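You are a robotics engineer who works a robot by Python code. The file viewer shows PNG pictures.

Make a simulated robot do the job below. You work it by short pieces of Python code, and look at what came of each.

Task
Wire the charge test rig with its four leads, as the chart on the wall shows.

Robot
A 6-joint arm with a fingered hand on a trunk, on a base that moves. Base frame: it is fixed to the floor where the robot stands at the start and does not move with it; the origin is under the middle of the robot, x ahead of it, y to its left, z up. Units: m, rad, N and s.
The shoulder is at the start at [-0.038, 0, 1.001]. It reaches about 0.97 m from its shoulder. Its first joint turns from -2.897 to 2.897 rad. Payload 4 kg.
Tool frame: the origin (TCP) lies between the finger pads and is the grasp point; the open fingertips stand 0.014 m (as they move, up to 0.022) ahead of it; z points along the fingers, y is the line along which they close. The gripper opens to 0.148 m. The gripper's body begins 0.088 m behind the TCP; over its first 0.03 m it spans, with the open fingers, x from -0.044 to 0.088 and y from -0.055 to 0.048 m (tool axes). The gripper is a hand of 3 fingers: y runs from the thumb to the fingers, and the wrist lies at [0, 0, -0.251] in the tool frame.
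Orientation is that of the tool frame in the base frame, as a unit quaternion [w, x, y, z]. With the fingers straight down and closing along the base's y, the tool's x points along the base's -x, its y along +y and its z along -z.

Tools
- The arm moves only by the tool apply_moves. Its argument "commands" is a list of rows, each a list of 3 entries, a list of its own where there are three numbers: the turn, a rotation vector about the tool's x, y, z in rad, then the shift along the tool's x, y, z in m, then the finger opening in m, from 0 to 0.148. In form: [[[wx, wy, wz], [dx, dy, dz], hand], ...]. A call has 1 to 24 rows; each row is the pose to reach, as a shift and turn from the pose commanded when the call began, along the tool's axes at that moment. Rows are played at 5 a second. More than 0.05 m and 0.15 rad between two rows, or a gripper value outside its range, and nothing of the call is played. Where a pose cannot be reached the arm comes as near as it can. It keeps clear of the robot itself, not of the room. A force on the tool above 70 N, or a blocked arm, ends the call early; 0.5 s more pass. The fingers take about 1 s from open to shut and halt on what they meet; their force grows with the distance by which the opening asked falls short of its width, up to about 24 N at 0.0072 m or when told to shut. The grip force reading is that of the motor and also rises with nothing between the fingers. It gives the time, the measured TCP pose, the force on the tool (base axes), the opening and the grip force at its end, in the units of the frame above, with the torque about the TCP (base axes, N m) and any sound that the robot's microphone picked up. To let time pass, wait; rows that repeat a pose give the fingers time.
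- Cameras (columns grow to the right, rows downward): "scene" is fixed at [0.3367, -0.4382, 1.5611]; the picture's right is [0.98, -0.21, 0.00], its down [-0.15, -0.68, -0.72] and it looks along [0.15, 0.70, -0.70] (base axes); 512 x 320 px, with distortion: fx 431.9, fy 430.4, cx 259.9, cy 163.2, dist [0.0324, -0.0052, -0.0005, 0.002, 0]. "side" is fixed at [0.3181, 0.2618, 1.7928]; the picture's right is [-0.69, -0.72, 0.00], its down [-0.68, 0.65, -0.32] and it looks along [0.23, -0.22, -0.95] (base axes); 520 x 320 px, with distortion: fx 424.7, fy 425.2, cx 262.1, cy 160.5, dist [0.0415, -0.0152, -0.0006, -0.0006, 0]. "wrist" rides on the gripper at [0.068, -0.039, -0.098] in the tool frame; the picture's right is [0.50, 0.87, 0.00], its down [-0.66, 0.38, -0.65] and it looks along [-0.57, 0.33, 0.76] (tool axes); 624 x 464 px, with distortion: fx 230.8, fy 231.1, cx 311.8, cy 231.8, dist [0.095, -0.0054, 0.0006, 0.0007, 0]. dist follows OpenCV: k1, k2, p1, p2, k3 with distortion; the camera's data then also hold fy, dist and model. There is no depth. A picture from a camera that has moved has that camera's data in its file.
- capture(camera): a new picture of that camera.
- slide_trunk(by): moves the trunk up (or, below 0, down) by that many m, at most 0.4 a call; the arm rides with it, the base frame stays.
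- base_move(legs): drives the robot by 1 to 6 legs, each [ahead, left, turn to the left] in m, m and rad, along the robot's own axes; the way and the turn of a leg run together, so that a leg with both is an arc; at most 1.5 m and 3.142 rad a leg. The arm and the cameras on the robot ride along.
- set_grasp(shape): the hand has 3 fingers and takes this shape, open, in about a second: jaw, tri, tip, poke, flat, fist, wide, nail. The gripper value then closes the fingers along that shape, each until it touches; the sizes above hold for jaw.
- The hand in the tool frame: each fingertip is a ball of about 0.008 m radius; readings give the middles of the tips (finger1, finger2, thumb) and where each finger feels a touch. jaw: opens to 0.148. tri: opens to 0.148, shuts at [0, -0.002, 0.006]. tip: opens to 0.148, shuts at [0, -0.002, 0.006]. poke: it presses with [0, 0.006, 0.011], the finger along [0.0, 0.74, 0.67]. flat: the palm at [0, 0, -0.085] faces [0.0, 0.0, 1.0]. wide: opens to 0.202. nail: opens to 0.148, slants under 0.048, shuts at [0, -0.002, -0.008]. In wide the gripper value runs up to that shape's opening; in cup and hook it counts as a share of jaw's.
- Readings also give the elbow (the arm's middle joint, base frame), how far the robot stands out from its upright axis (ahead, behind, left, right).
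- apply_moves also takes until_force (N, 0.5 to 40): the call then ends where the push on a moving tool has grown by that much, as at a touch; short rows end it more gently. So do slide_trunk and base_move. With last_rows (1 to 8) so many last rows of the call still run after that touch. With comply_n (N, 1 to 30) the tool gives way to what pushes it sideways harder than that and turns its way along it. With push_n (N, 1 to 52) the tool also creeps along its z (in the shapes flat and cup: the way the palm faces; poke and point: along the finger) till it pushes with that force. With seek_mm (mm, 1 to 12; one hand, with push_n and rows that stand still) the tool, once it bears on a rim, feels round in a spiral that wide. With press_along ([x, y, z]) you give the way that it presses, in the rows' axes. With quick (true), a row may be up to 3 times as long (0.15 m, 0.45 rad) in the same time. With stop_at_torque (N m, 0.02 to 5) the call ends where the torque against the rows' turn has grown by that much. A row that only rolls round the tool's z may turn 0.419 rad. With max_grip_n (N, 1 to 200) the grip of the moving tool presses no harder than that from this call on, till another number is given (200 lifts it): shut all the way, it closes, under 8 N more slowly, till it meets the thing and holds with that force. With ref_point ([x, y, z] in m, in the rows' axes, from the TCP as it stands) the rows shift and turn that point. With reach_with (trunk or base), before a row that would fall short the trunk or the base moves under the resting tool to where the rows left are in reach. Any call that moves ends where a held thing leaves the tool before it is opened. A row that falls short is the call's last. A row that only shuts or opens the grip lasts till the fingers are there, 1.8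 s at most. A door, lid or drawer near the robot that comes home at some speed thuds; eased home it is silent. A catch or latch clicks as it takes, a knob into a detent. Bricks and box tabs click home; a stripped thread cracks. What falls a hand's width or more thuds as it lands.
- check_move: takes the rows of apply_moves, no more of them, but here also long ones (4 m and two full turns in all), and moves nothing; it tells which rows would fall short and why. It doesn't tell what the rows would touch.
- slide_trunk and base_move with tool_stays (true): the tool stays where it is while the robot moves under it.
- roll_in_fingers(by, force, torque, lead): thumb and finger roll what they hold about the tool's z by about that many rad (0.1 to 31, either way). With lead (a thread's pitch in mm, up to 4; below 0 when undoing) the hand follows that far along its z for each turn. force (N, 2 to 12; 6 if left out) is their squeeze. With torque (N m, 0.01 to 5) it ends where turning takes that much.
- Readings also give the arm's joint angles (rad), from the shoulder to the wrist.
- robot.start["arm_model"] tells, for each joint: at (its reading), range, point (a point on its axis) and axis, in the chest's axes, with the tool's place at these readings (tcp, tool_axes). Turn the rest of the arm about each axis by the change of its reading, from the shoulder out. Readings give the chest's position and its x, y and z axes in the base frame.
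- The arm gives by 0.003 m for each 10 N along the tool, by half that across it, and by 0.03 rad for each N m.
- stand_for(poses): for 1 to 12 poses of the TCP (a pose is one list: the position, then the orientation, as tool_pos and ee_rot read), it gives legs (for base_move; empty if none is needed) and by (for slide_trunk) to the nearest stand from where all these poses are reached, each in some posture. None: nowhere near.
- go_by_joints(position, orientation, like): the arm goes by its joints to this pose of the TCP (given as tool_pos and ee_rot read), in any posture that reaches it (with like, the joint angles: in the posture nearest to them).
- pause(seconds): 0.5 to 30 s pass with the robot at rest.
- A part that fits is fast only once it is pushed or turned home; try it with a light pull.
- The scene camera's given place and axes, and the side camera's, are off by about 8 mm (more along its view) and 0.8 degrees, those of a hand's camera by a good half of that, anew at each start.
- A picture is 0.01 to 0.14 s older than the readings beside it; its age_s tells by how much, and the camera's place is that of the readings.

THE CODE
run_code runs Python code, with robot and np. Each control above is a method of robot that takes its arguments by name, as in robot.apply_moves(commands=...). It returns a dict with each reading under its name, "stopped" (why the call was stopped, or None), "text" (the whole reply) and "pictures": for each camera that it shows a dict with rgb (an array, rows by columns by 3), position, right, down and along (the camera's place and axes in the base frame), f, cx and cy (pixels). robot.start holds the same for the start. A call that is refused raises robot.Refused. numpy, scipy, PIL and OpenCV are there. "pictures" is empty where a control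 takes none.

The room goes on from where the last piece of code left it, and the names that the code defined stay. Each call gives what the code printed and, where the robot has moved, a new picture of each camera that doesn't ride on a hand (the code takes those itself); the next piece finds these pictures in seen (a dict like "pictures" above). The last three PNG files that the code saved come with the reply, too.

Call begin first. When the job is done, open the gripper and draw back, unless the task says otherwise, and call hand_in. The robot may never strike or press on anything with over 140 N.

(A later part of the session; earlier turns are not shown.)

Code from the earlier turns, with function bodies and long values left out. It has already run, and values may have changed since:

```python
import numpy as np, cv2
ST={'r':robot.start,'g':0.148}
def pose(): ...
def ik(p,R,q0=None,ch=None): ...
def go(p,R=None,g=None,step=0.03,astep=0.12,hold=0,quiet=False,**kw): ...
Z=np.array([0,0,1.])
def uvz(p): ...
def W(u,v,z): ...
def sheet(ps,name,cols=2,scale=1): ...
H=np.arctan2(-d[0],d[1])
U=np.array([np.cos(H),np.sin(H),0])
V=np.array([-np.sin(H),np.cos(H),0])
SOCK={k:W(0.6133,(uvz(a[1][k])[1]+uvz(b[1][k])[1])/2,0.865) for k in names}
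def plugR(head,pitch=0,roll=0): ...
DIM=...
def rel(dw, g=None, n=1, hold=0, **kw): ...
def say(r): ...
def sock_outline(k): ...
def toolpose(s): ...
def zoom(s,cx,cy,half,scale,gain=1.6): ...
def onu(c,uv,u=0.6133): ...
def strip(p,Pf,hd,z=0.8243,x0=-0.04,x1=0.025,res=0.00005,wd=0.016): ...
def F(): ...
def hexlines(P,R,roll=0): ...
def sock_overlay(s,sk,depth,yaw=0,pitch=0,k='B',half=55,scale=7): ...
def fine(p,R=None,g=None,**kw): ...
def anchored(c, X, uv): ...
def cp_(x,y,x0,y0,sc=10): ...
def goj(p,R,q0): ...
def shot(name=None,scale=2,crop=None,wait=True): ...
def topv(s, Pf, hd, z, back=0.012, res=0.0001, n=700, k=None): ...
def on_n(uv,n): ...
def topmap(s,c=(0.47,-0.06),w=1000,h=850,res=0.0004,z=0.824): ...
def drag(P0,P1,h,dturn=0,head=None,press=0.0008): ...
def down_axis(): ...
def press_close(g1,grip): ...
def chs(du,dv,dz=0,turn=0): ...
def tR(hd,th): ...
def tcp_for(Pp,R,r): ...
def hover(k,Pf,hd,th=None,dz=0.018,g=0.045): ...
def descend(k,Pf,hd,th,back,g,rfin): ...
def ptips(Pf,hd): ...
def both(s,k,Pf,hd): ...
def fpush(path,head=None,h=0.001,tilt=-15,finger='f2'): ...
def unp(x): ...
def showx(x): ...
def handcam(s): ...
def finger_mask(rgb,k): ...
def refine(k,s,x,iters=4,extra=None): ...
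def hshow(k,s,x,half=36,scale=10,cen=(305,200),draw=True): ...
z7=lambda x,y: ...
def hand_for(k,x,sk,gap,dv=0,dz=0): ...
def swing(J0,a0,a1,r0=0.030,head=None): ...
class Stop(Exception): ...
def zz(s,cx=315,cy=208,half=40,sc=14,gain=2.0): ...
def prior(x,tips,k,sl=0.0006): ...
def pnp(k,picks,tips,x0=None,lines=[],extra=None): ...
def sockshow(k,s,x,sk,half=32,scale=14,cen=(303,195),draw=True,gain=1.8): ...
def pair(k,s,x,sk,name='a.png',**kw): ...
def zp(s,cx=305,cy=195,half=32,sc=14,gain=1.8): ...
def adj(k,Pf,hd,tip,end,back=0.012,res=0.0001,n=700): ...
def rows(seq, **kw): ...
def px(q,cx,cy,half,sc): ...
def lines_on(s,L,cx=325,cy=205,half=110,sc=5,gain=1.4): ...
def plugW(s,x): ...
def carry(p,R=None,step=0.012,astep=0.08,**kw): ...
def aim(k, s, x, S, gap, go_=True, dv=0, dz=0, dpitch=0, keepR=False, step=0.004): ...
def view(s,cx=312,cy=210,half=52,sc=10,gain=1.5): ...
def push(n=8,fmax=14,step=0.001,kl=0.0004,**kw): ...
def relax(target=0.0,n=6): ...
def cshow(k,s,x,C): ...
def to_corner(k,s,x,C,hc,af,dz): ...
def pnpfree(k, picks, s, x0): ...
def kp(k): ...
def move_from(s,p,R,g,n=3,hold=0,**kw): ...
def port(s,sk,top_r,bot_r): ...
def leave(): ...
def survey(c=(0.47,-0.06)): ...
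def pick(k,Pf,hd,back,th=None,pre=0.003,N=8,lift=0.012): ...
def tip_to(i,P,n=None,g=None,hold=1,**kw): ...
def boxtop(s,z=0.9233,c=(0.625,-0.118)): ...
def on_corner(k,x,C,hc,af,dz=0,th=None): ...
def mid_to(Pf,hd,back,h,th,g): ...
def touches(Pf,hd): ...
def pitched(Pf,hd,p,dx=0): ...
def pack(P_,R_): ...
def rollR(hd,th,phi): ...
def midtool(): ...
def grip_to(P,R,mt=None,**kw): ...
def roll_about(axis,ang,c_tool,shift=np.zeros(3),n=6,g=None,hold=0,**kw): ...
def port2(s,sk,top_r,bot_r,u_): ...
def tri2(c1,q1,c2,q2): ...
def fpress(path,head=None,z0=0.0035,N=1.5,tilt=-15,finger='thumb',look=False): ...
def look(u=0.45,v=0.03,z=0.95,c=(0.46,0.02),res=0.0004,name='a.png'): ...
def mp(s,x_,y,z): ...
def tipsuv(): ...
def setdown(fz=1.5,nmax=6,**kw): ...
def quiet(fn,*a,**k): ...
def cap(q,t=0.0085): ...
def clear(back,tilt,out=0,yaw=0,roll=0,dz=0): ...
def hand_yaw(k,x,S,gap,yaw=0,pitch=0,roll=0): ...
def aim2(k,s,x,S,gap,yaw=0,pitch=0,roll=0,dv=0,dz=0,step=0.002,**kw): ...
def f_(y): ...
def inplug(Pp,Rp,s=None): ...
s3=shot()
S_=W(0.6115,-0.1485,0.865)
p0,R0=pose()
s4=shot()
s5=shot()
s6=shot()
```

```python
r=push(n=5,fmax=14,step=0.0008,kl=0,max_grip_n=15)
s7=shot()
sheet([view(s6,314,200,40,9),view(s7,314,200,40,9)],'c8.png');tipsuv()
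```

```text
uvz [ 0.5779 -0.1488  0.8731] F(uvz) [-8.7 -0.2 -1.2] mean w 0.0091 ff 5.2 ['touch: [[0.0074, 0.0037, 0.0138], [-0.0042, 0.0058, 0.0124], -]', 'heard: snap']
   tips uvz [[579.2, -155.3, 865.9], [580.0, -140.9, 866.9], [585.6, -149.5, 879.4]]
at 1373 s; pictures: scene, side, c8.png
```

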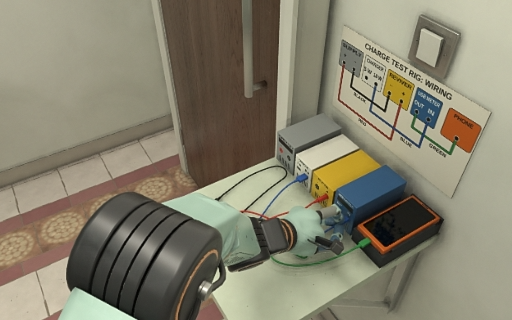

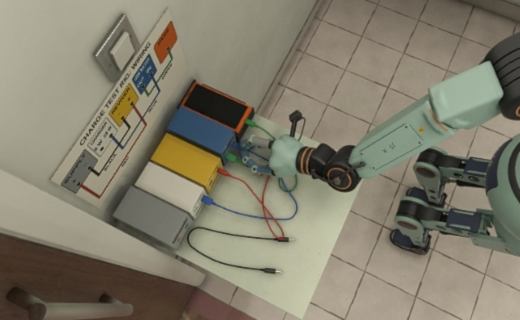

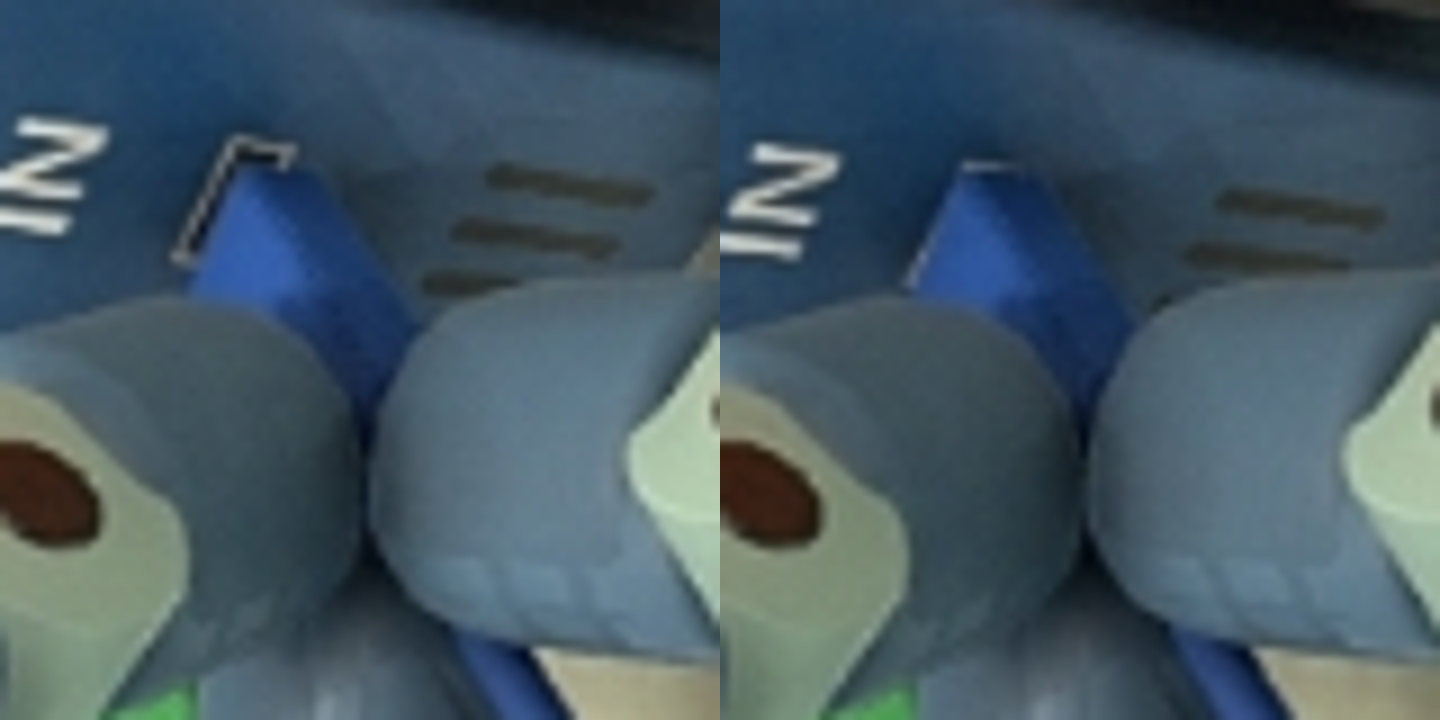

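```python
r=push(n=6,fmax=13.5,step=0.0007,kl=0)
s8=shot()
sheet([view(s7,314,200,40,9),view(s8,314,200,40,9)],'c9.png');tipsuv()
```

```text
uvz [ 0.5783 -0.1487  0.8733] F(uvz) [-8.5 -0.4 -0.8] mean w 0.0091 ff 4.8 ['touch: [[0.0072, 0.0029, 0.0128], [-0.0041, 0.005, 0.0126], -]']
  uvz [ 0.5779 -0.1496  0.873 ] F(uvz) [-8.6 -0.4 -1.2] mean w 0.0091 ff 5.0 ['touch: [[0.0066, 0.0023, 0.013], [-0.0037, 0.0058, 0.0123], -]']
  uvz [ 0.5781 -0.1497  0.8732] F(uvz) [-10.9   0.4  -0.8] mean w 0.0091 ff 4.7 ['touch: [[0.0075, 0.0028, 0.0131], [-0.0045, 0.0055, 0.0127], -]']
  uvz [ 0.5782 -0.1497  0.8726] F(uvz) [-11.1   0.   -0.4] mean w 0.0091 ff 5.1 ['touch: [[0.0067, 0.0027, 0.0128], [-0.0054, 0.0045, 0.0129], -]']
  uvz [ 0.5783 -0.1492  0.8729] F(uvz) [-12.2  -0.4  -0.5] mean w 0.0093 ff 4.8 ['touch: [[0.0068, 0.0046, 0.0125], [-0.0046, 0.0042, 0.0124], -]']
  uvz [ 0.5784 -0.148   0.8721] F(uvz) [-13.9  -0.1  -0.5] mean w 0.0092 ff 4.7 ['touch: [[0.0066, 0.0041, 0.0134], [-0.0046, 0.0071, 0.0139], -]']
   tips uvz [[579.4, -155.2, 864.6], [580.5, -139.0, 866.3], [585.3, -148.3, 877.5]]
at 1379 s; pictures: scene, side, c9.png
```

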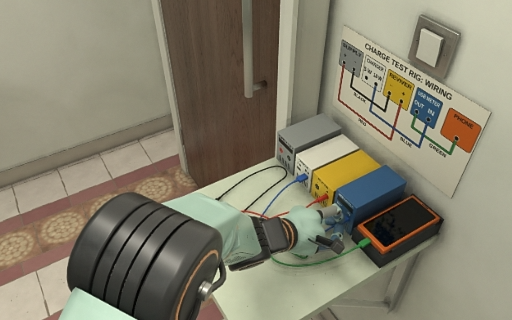

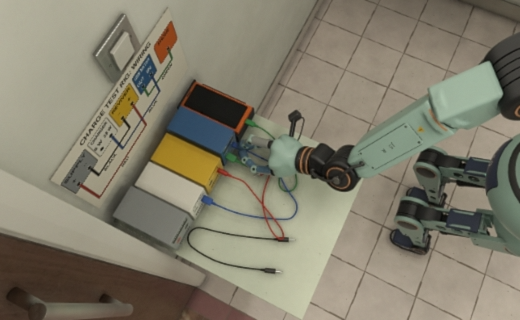

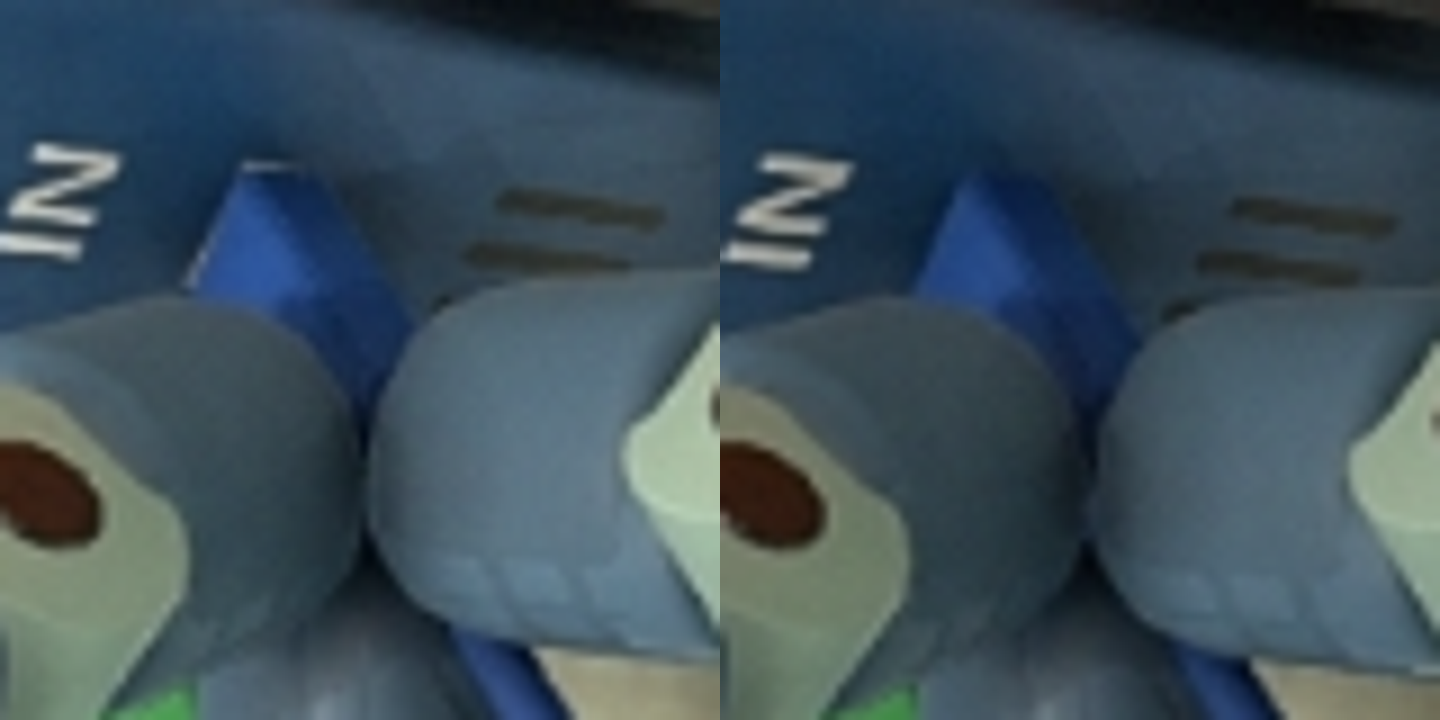

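```python
relax(0)
rows([(-U*0.001,0.013),(-U*0.002,0.013),(-U*0.002,0.013)])
s9=shot()
rel(Z*0.022-U*0.002,n=6,hold=2)
s10=shot()
sheet([view(s9,314,215,52,7),view(s10,345,235,52,7)],'c10.png');tipsuv()
```

```text
uvz [ 0.5782 -0.1478  0.8724] F(uvz) [-9.6  0.1 -0.8] mean w 0.0092 ff 5.2 ['touch: [[0.0073, 0.004, 0.0125], [-0.0048, 0.0053, 0.0138], -]']
  uvz [ 0.5779 -0.1477  0.872 ] F(uvz) [-6.4  0.2 -0.9] mean w 0.0091 ff 5.2 ['touch: [[0.0053, 0.0032, 0.0137], [-0.0056, 0.0034, 0.0123], -]']
  uvz [ 0.5782 -0.1488  0.8709] F(uvz) [-2.3  0.7 -0.8] mean w 0.0086 ff 4.9 ['touch: [[0.0063, 0.0024, 0.0124], [-0.0056, 0.0018, 0.0114], -]']
  uvz [ 0.578  -0.1487  0.8708] F(uvz) [-0.7  0.1 -0. ] mean w 0.0085 ff 4.7 ['touch: [[0.0055, 0.0015, 0.0109], [-0.0047, 0.0011, 0.0113], -]']
  uvz [ 0.576  -0.1488  0.8702] F(uvz) [ 1.  -0.2  0.6]  w 0.0127 ff 0.1 []
   tips [[12.9, 8.3, 5.7], [-13.6, 7.1, 6.3], [-0.2, -14.2, 5.5]]
  uvz [ 0.5736 -0.1483  0.8933] F(uvz) [0.3 0.1 0.3] mean w 0.0126 ff 0.0 []
   tips uvz [[575.2, -159.9, 882.1], [575.0, -135.2, 884.4], [584.8, -148.7, 903.6]]
at 1386 s; pictures: scene, side, c10.png
```

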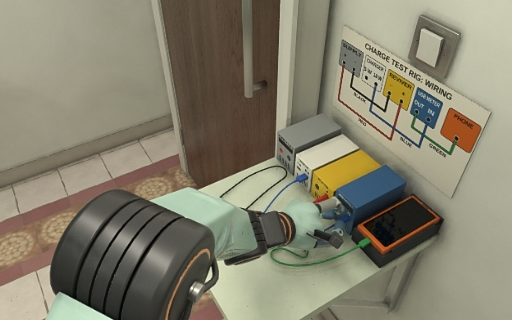

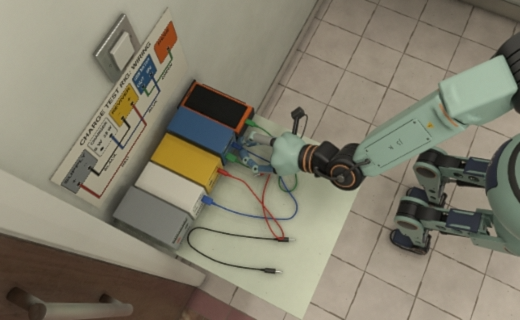

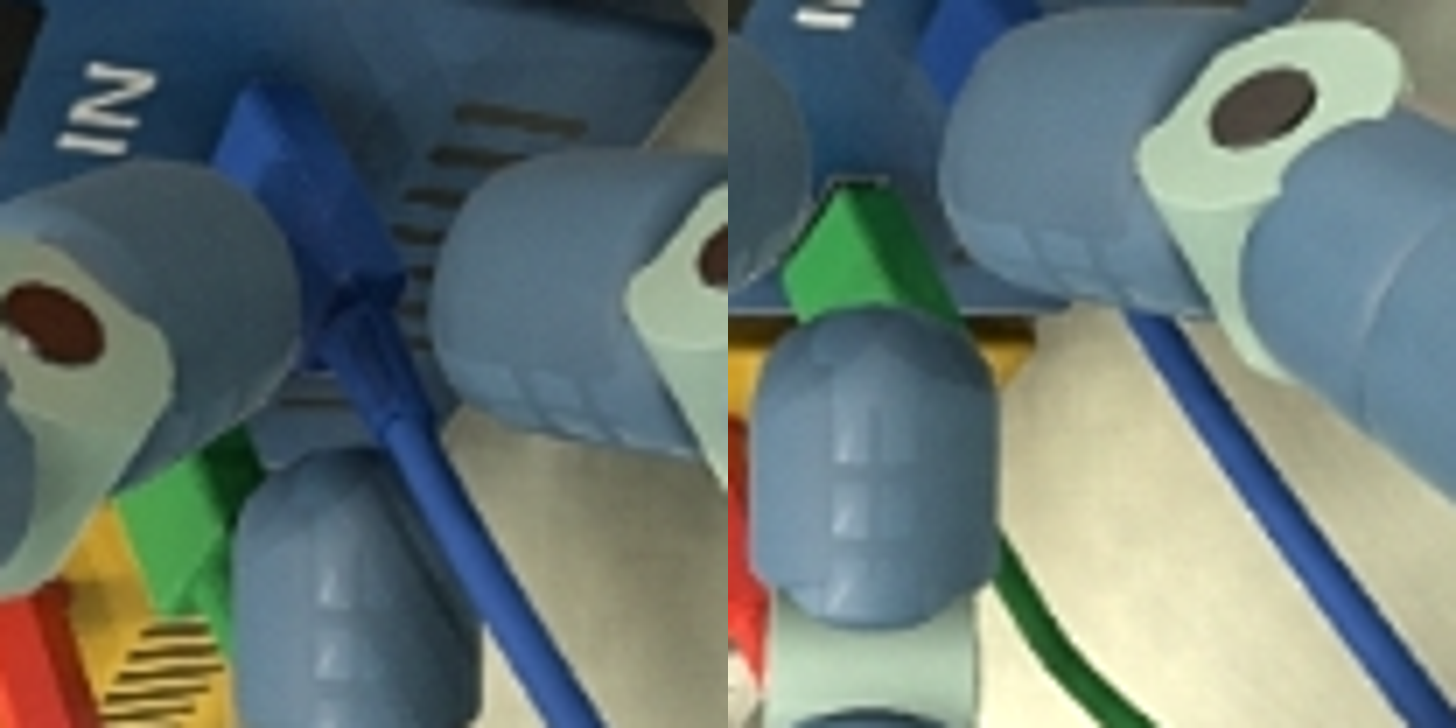

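```python
leave()
go(W(0.575,-0.10,0.93),tR(H,np.radians(15)),g=0.10,quiet=True)
s11=shot('c11.png',scale=2.2)
print(uvz(toolpose(s11)[0]['position']))
```

```text
uvz [ 0.5627 -0.1485  0.9254] F(uvz) [ 0.9 -0.2 -0.1]  w 0.0126 ff 0.1 []
[ 0.5888 -0.1647  1.0258]
at 1390 s; pictures: scene, side, c11.png
```

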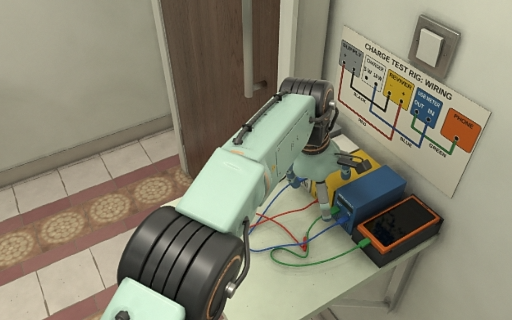

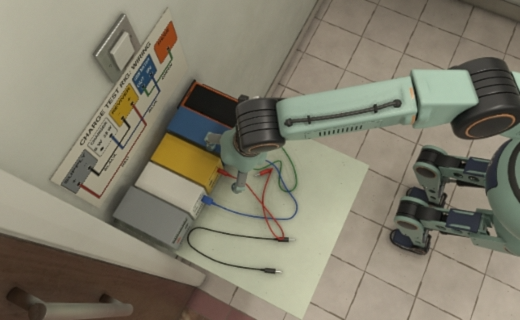

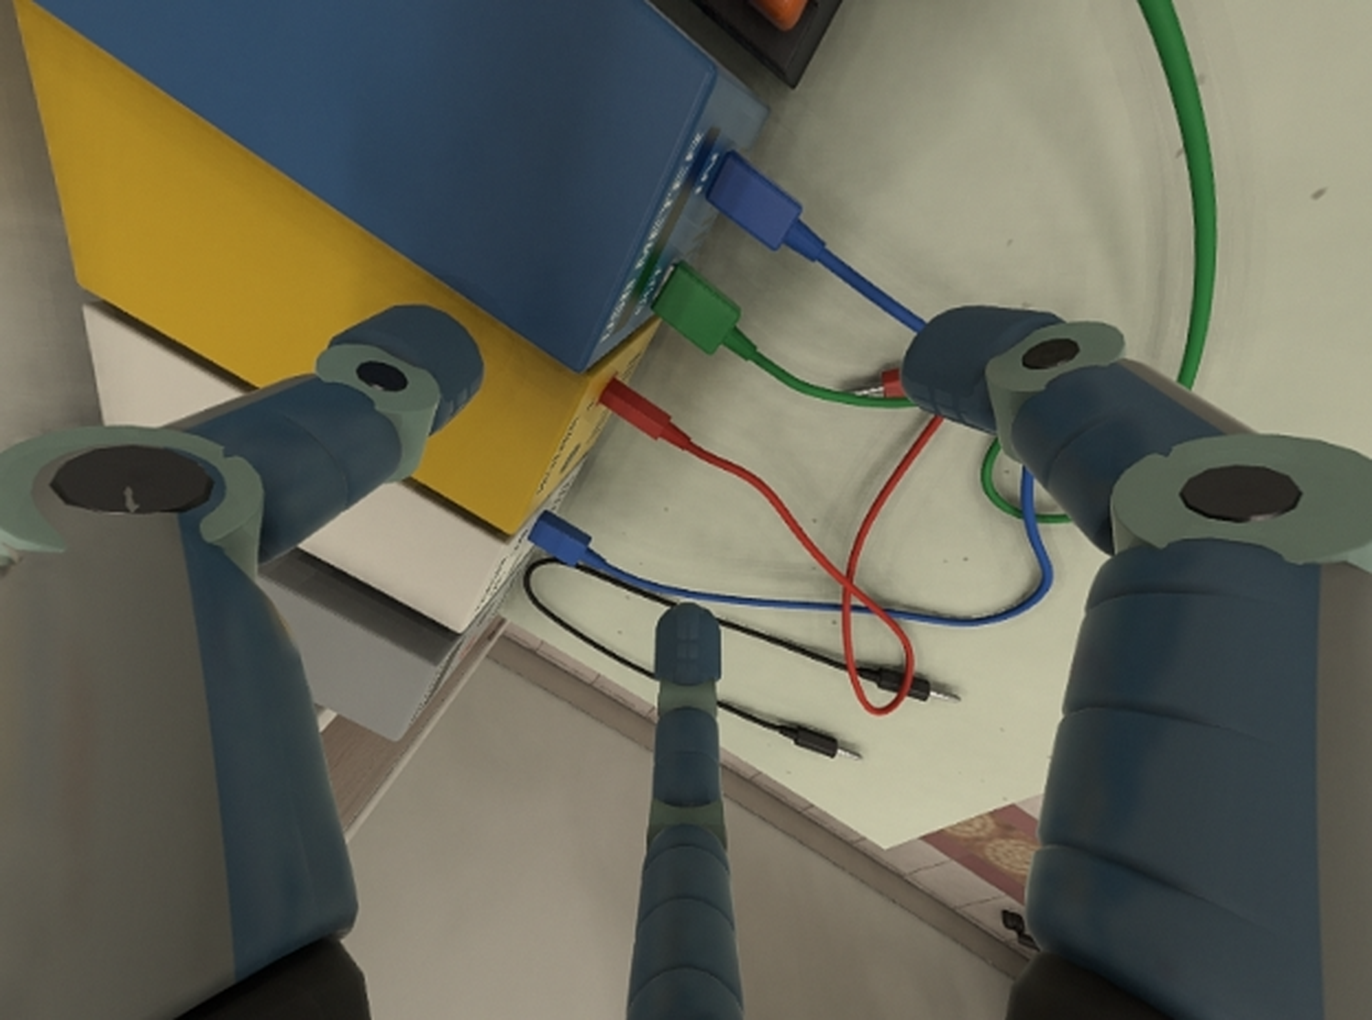

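```python
c=toolpose(s11)[0]
sheet([view(s11,318,135,30,12,gain=1.8),view(s11,335,88,30,12,gain=1.8)],'c12.png')
for k,sk in [('A','OUT'),('C','IN')]:
    print(sk,uvz(SOCK[sk]))
```

```text
OUT [ 0.6133 -0.1183  0.865 ]
IN [ 0.6133 -0.1477  0.8633]
at 1390 s; pictures: c12.png
```

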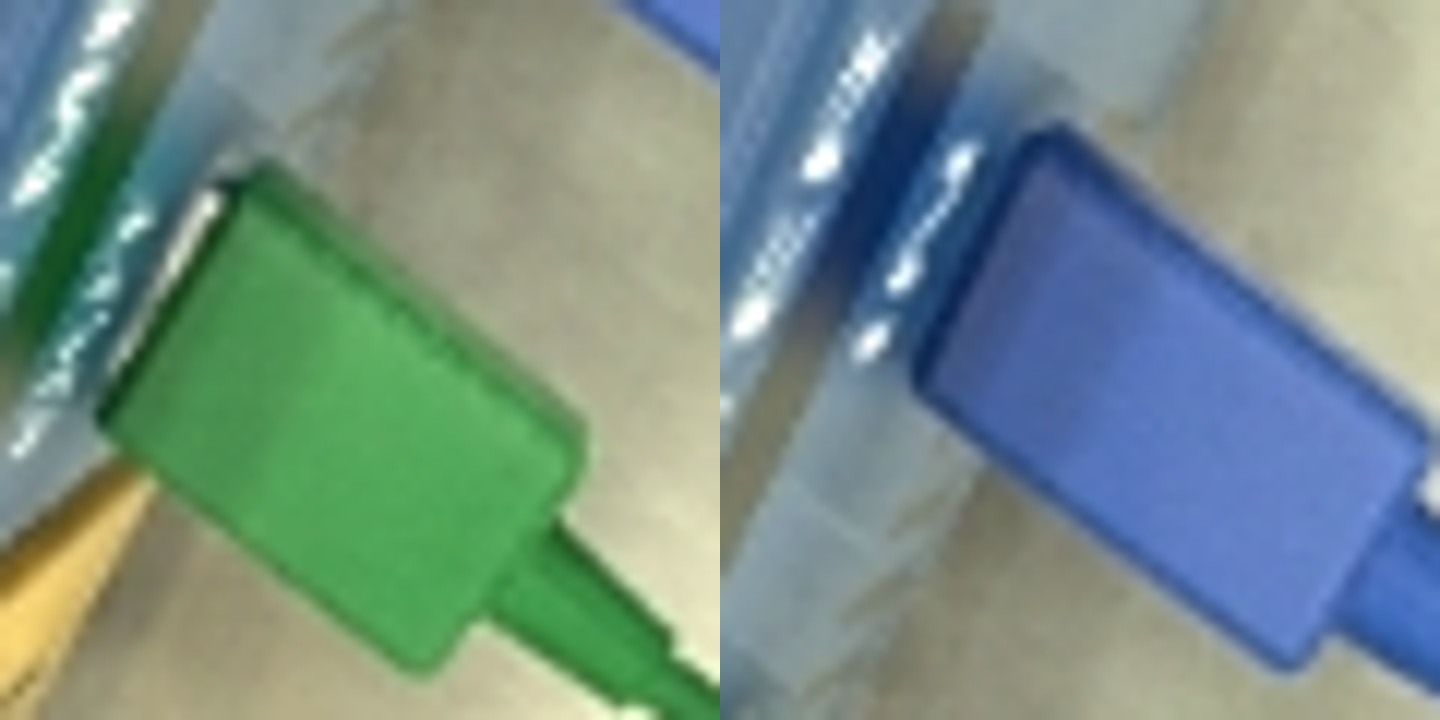

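```python
def behind(k,S,gap,back,g,dz=0.0,tilt=60,yaw=0):
    R=tR(H+np.radians(yaw),np.radians(tilt));r_=g/2+0.0085
    P=S-U*(gap+DIM[k]['L']+back)+Z*dz
    return P-R@np.array([0,0.5*r_,0.0057]),R
S_o=W(0.6115,-0.1188,0.865)
p,R=behind('A',S_o,0.0013,0.013,0.014,dz=0.0)
print(uvz(p),ik(p,R))
go(W(0.55,-0.12,0.93),tR(H,np.radians(40)),g=0.014,quiet=True)
go(p+Z*0.035,R,quiet=True,hold=2)
go(p+Z*0.012,R,step=0.005,quiet=True,hold=2)
s=shot();say(ST['r']);tipsuv()
c,pt,Rt=toolpose(s)
xA=pack(Rt.T@(S_o-U*0.0013-pt),Rt.T@plugR(H))
pair('A',s,xA,'OUT',name='c13.png',half=45,scale=8,cen=(325,200))
```

```text
[ 0.5723 -0.1188  0.8746] (array([-0.6515,  0.6629,  0.    ,  1.6528, -2.0043,  0.6903, -0.782 ]), 4.144611665851545e-10)
  uvz [ 0.5715 -0.1189  0.885 ] F(uvz) [ 0.5  0.2 -0.1] mean w 0.0145 ff 0.0 []
   tips uvz [[573.6, -131.4, 876.6], [573.0, -105.8, 876.6], [584.3, -119.0, 895.6]]
  tip rel socket mm [ 5.9 -0.5  0. ] yaw,-pitch,roll [ 0.  0. -0.]
  tip rel socket mm [ 5.9 -0.5  0. ] yaw,-pitch,roll [ 0.  0. -0.]
at 1395 s; pictures: scene, side, c13.png
```

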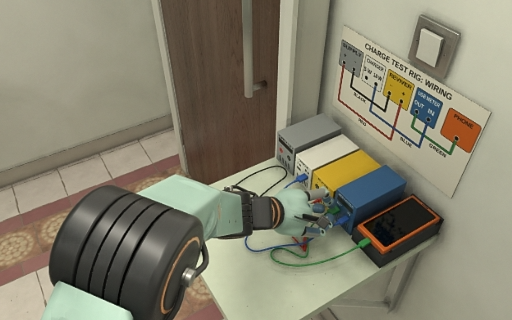

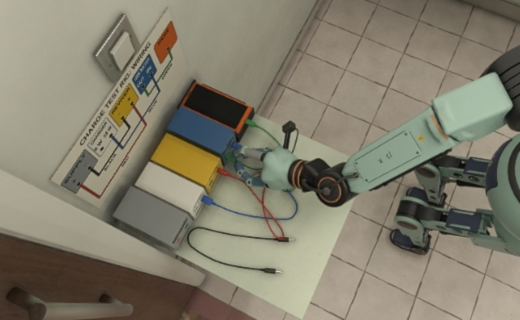

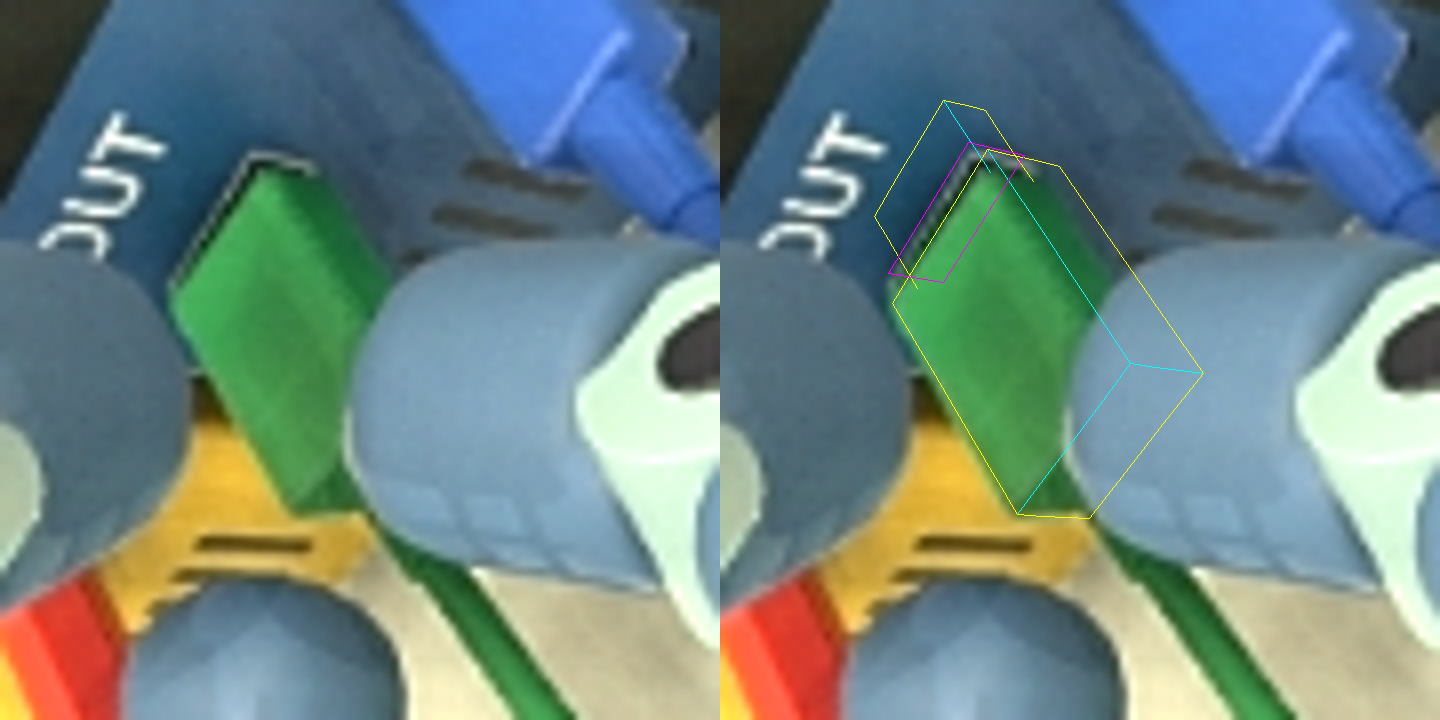

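```python
rel(-Z*0.0105+V*0.0005,n=6,hold=2,until_force=2.5)
rows([(np.zeros(3),0.010)]*3,max_grip_n=8)
s=shot();say(ST['r']);tipsuv()
c,pt,Rt=toolpose(s)
xA=pack(Rt.T@(S_o-U*0.0013-pt),Rt.T@plugR(H))
pair('A',s,xA,'OUT',name='c14.png',half=45,scale=8,cen=(315,200))
```

```text
uvz [ 0.572  -0.1182  0.8759] F(uvz) [ 0.1 -0.1  0.5] mean w 0.0132 ff 0.1 []
  uvz [ 0.5721 -0.1181  0.8759] F(uvz) [-0.1  0.4  0.4] mean w 0.0088 ff 0.1 []
   tips [[9.6, 6.2, 5.7], [-9.2, 5.6, 6.0], [0.3, -12.3, 5.5]]
  uvz [ 0.5722 -0.118   0.8759] F(uvz) [0.2 0.1 0.6] mean w 0.0091 ff 0.1 []
   tips uvz [[574.2, -129.0, 868.3], [573.5, -106.2, 868.2], [584.3, -117.2, 884.2]]
  tip rel socket mm [ 5.9 -0.5  0. ] yaw,-pitch,roll [-0.  0. -0.]
  tip rel socket mm [ 5.9 -0.5  0. ] yaw,-pitch,roll [-0.  0. -0.]
at 1398 s; pictures: scene, side, c14.png
```

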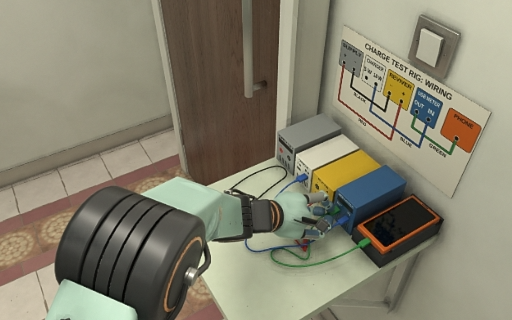

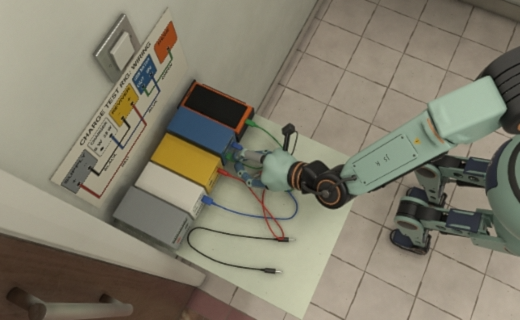

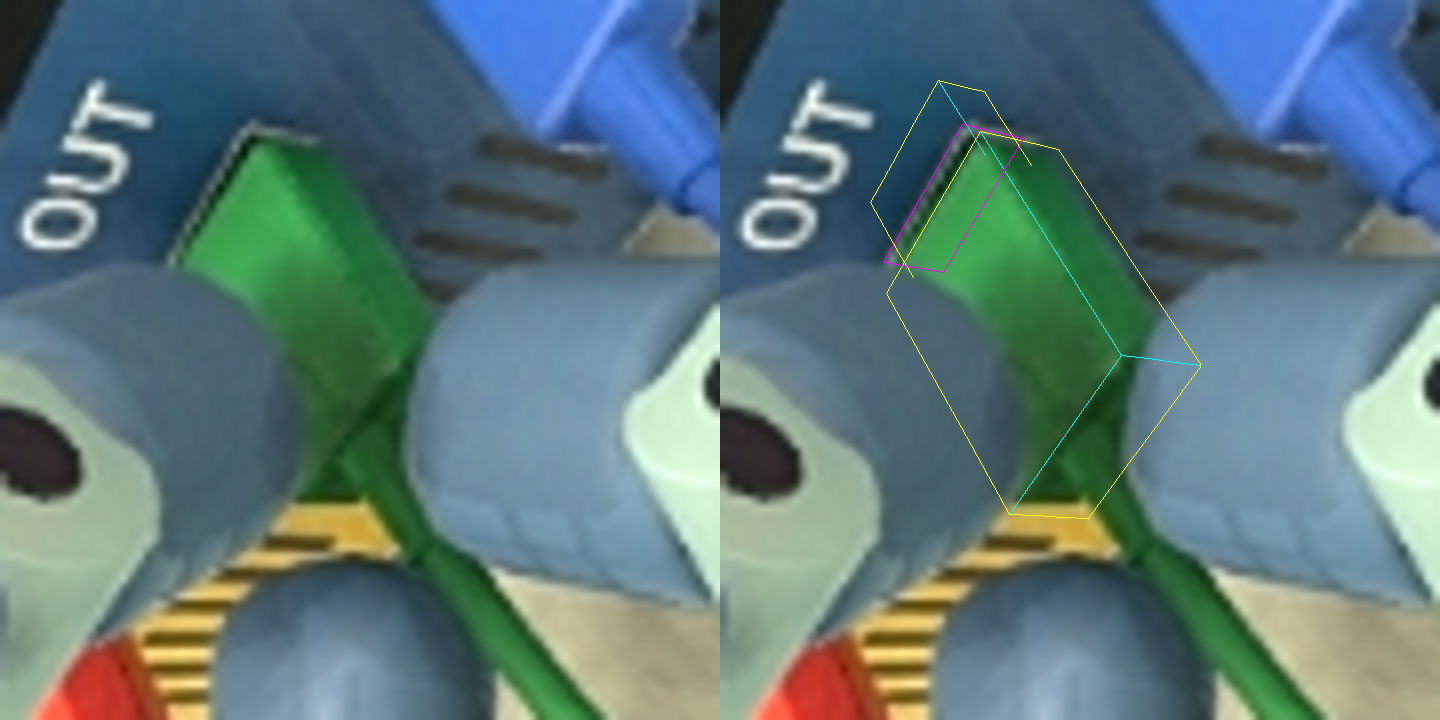

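```python
rel(-Z*0.002+U*0.003,n=3,hold=2,max_grip_n=15)
r=push(n=12,fmax=11,step=0.001,kl=0)
s1=shot();tipsuv()
sheet([view(s,315,200,45,8),view(s1,315,200,45,8)],'c15.png')
```

```text
uvz [ 0.5745 -0.1183  0.8728] F(uvz) [-0.5  0.3  0.8] mean w 0.0099 ff 0.0 []
  uvz [ 0.5757 -0.1186  0.8732] F(uvz) [-0.9  0.3  0.4] mean w 0.0106 ff 0.1 []
   tips uvz [[577.9, -130.2, 863.9], [577.6, -106.5, 863.8], [587.8, -117.8, 881.5]]
at 1400 s; pictures: scene, side, c15.png
```

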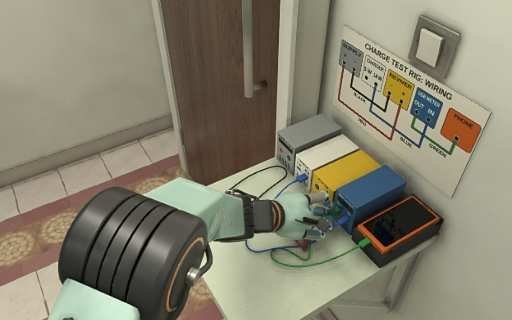

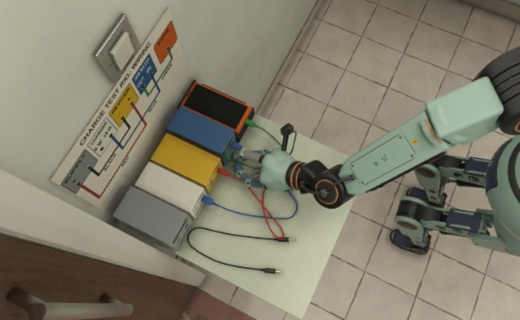

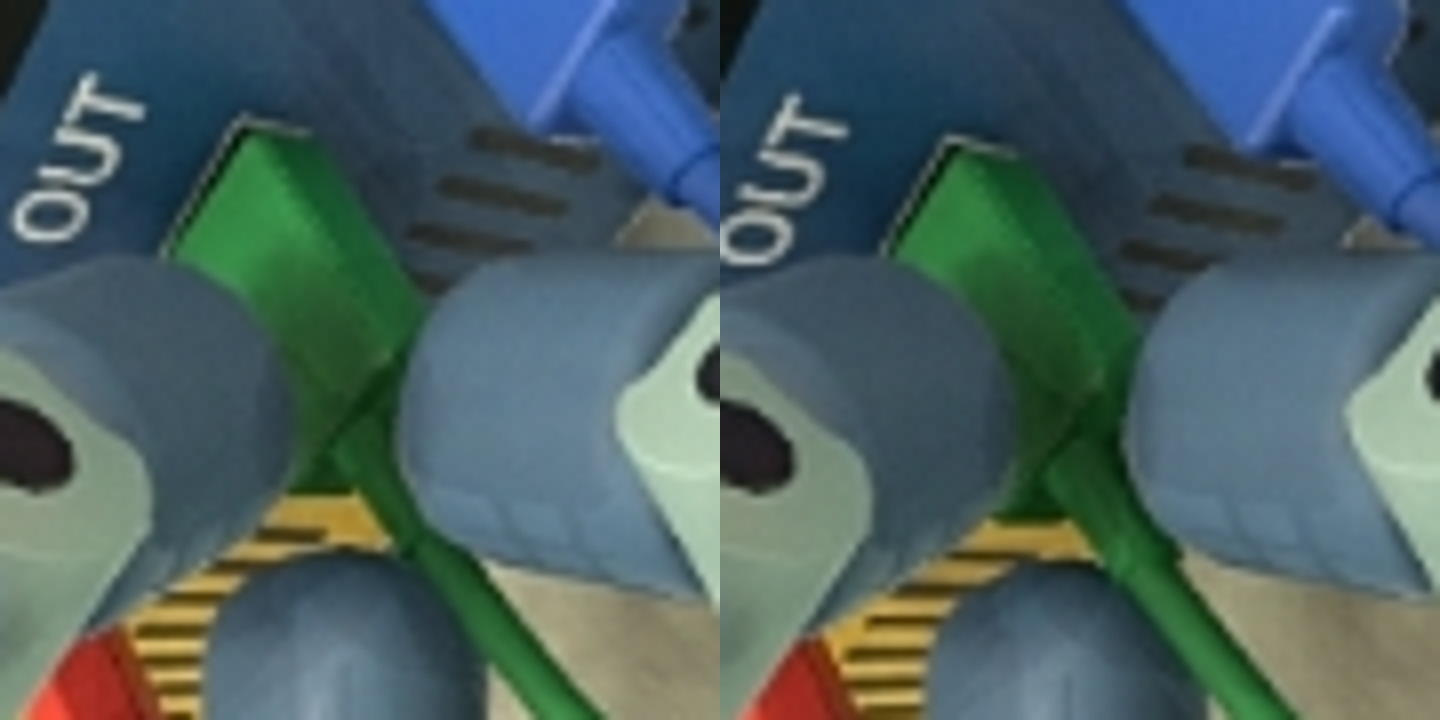

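```python
def push2(n=8,fmax=12,step=0.001,**kw):
    for i in range(n):
        r=rel(U*step,n=1,hold=3,**kw)
        if r['stopped'] or F()[0]<-fmax or 'heard' in r['text']: break
    return r
r=push2(n=9,fmax=11)
s2=shot();tipsuv()
sheet([view(s1,315,200,45,8),view(s2,315,200,45,8)],'c16.png')
```

```text
uvz [ 0.5764 -0.1168  0.8732] F(uvz) [-1.1  0.3 -0.1] mean w 0.0102 ff 0.0 []
  uvz [ 0.5762 -0.1188  0.874 ] F(uvz) [-1.5  0.4  0.2] mean w 0.0099 ff 0.1 []
  uvz [ 0.5788 -0.1198  0.8748] F(uvz) [-1.   0.3  0.6] mean w 0.0099 ff 0.0 []
  uvz [ 0.5788 -0.1188  0.874 ] F(uvz) [-1.9  0.4  0.4] mean w 0.0104 ff 0.0 ['touch: [-, [-0.01, 0.0057, 0.0134], -]']
  uvz [ 0.5797 -0.1176  0.8748] F(uvz) [-2.4  0.7  0. ] mean w 0.0103 ff 0.0 ['touch: [-, [-0.0095, 0.006, 0.0131], -]']
  uvz [ 0.5807 -0.1183  0.8733] F(uvz) [-4.1  0.7  0.3] mean w 0.0107 ff 0.0 ['touch: [-, [-0.0089, 0.0038, 0.0118], -]']
  uvz [ 0.5808 -0.1183  0.8734] F(uvz) [-4.8  0.7  0.3] mean w 0.0102 ff 0.0 ['touch: [[0.007, 0.0034, 0.0111], [-0.0091, 0.0042, 0.0122], -]']
  uvz [ 0.5813 -0.1179  0.8733] F(uvz) [-7.1  1.3  0.7] mean w 0.0096 ff 0.0 ['touch: [[0.0064, 0.0037, 0.0092], [-0.0102, 0.0042, 0.0115], -]']
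  uvz [ 0.5803 -0.1186  0.8736] F(uvz) [-9.   0.9  0.1] mean w 0.0104 ff 0.0 ['touch: [[0.0073, 0.0043, 0.0102], [-0.0092, 0.0047, 0.0115], -]']
   tips uvz [[581.6, -129.5, 864.5], [582.4, -106.8, 864.0], [592.3, -117.8, 881.9]]
at 1410 s; pictures: scene, side, c16.png
```

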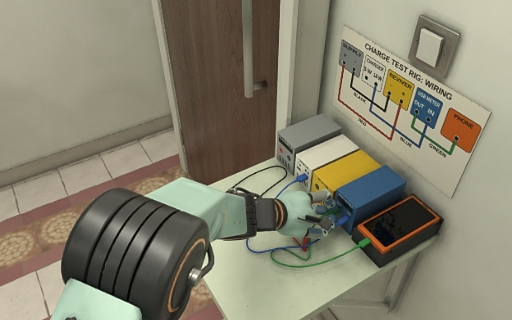

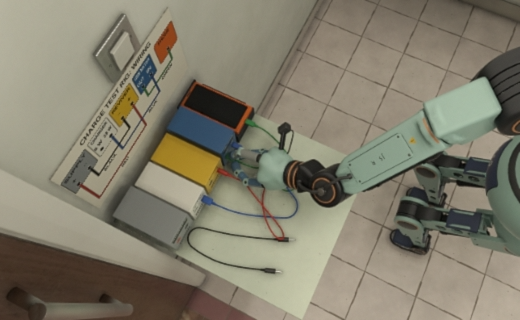

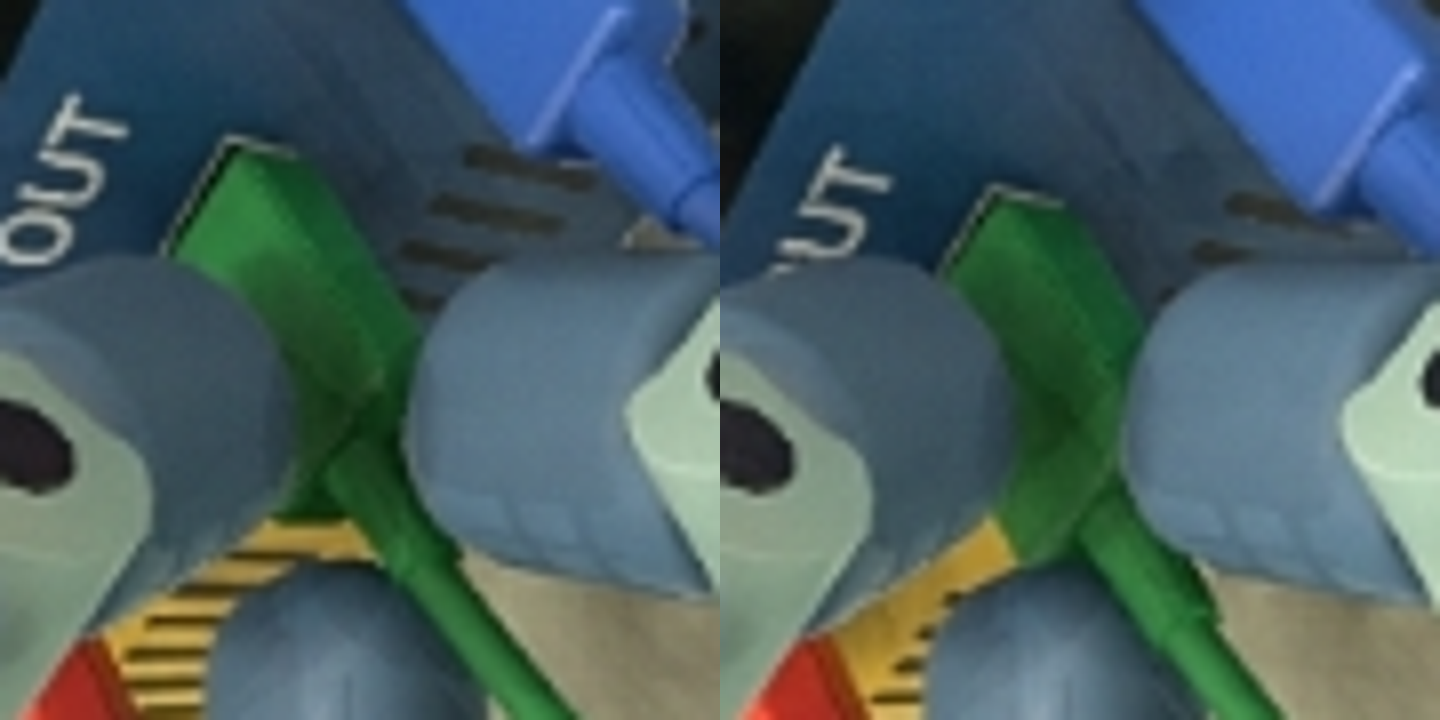

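```python
r=push2(n=6,fmax=14)
s3=shot();tipsuv()
sheet([view(s2,315,200,45,8),view(s3,315,200,45,8)],'c17.png')
```

```text
uvz [ 0.5811 -0.117   0.8731] F(uvz) [-9.7  1.2  0.6] mean w 0.0105 ff 0.1 ['touch: [[0.0078, 0.0039, 0.0098], [-0.0097, 0.0037, 0.0106], -]']
  uvz [ 0.5814 -0.1171  0.8736] F(uvz) [-11.6   1.2   0.8] mean w 0.0104 ff 0.1 ['touch: [[0.0071, 0.0042, 0.0093], [-0.0087, 0.0042, 0.0099], -]']
  uvz [ 0.5823 -0.1174  0.8751] F(uvz) [-13.4   1.    1.1] mean w 0.0102 ff 0.0 ['touch: [[0.0074, 0.0047, 0.0096], [-0.0086, 0.0038, 0.0104], -]']
  uvz [ 0.5826 -0.1174  0.875 ] F(uvz) [-15.    0.2   1.1] mean w 0.0102 ff 0.0 ['touch: [[0.0063, 0.0054, 0.0084], [-0.0092, 0.0043, 0.0096], -]']
   tips uvz [[584.5, -129.9, 865.8], [583.6, -105.5, 865.8], [594.7, -116.6, 883.2]]
at 1414 s; pictures: scene, side, c17.png
```

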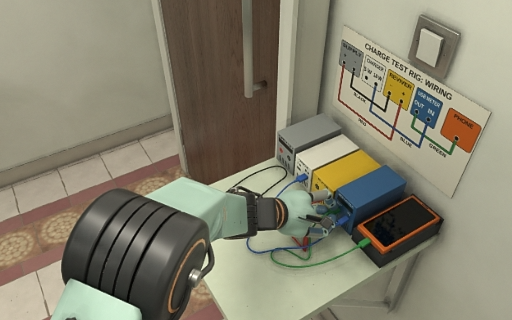

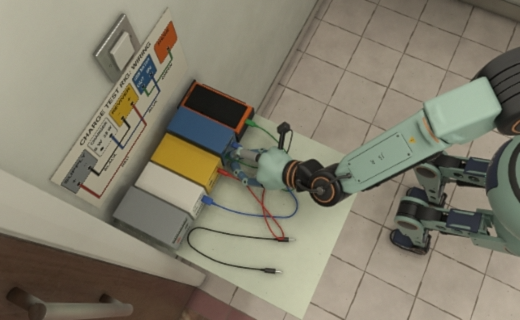

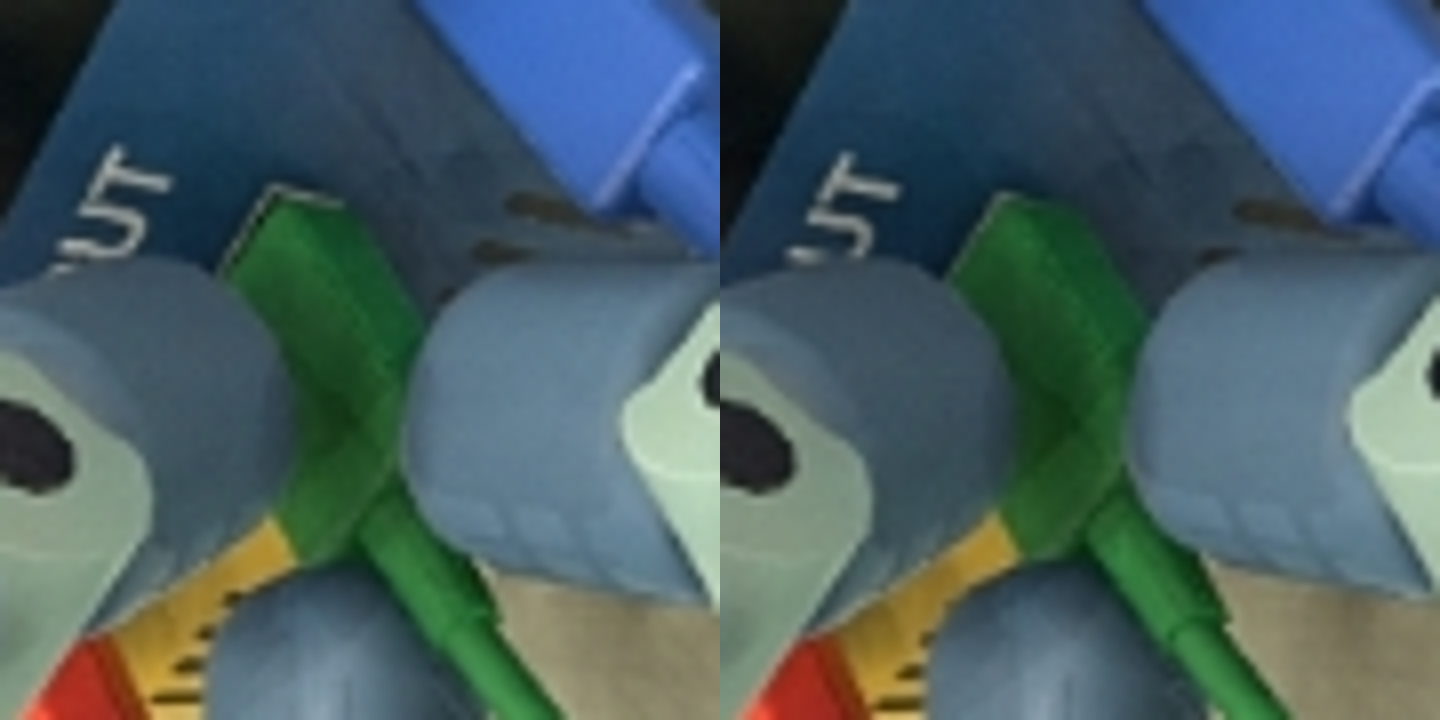

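```python
relax(0,n=8)
rel(-U*0.003,hold=2)
s4=shot();tipsuv()
sheet([view(s1,315,200,45,8),view(s4,315,200,45,8)],'c18.png')
```

```text
uvz [ 0.5823 -0.1175  0.8753] F(uvz) [-11.6  -0.2   0. ] mean w 0.0101 ff 0.1 ['touch: [[0.0078, 0.0036, 0.0094], [-0.0092, 0.0038, 0.0108], -]']
  uvz [ 0.5827 -0.1182  0.8735] F(uvz) [-8.8  0.2  0.7] mean w 0.0098 ff 0.1 ['touch: [[0.0075, 0.0035, 0.0105], [-0.0088, 0.0029, 0.0101], -]']
  uvz [ 0.5813 -0.1175  0.8745] F(uvz) [-4.1  0.4  0.3] mean w 0.0099 ff 0.0 ['touch: [[0.0077, 0.004, 0.0101], [-0.0092, 0.0043, 0.0109], -]']
  uvz [ 0.5811 -0.1179  0.8741] F(uvz) [-2.3  0.5  1.1] mean w 0.0099 ff 0.1 ['touch: [[0.0068, 0.0027, 0.0112], [-0.009, 0.0032, 0.0113], -]']
  uvz [ 0.5792 -0.1172  0.8739] F(uvz) [-0.9  0.9  0.8] mean w 0.0099 ff 0.1 ['touch: [[0.0074, 0.0027, 0.0114], [-0.0097, 0.0041, 0.0121], -]']
  uvz [ 0.5791 -0.1171  0.874 ] F(uvz) [-0.7  0.6  0.3] mean w 0.0104 ff 0.1 ['touch: [[0.0083, 0.0031, 0.0122], [-0.0075, 0.0025, 0.0114], -]']
  uvz [ 0.5795 -0.1166  0.8739] F(uvz) [0.3 0.3 0.6] mean w 0.0097 ff 0.0 ['touch: [[0.0089, 0.0027, 0.0122], -, -]']
  uvz [ 0.5761 -0.1167  0.8752] F(uvz) [-0.1  0.2  0.7] mean w 0.0105 ff 0.0 []
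   tips uvz [[578.5, -128.3, 866.8], [578.3, -104.6, 865.6], [588.1, -115.9, 883.6]]
at 1423 s; pictures: scene, side, c18.png
```

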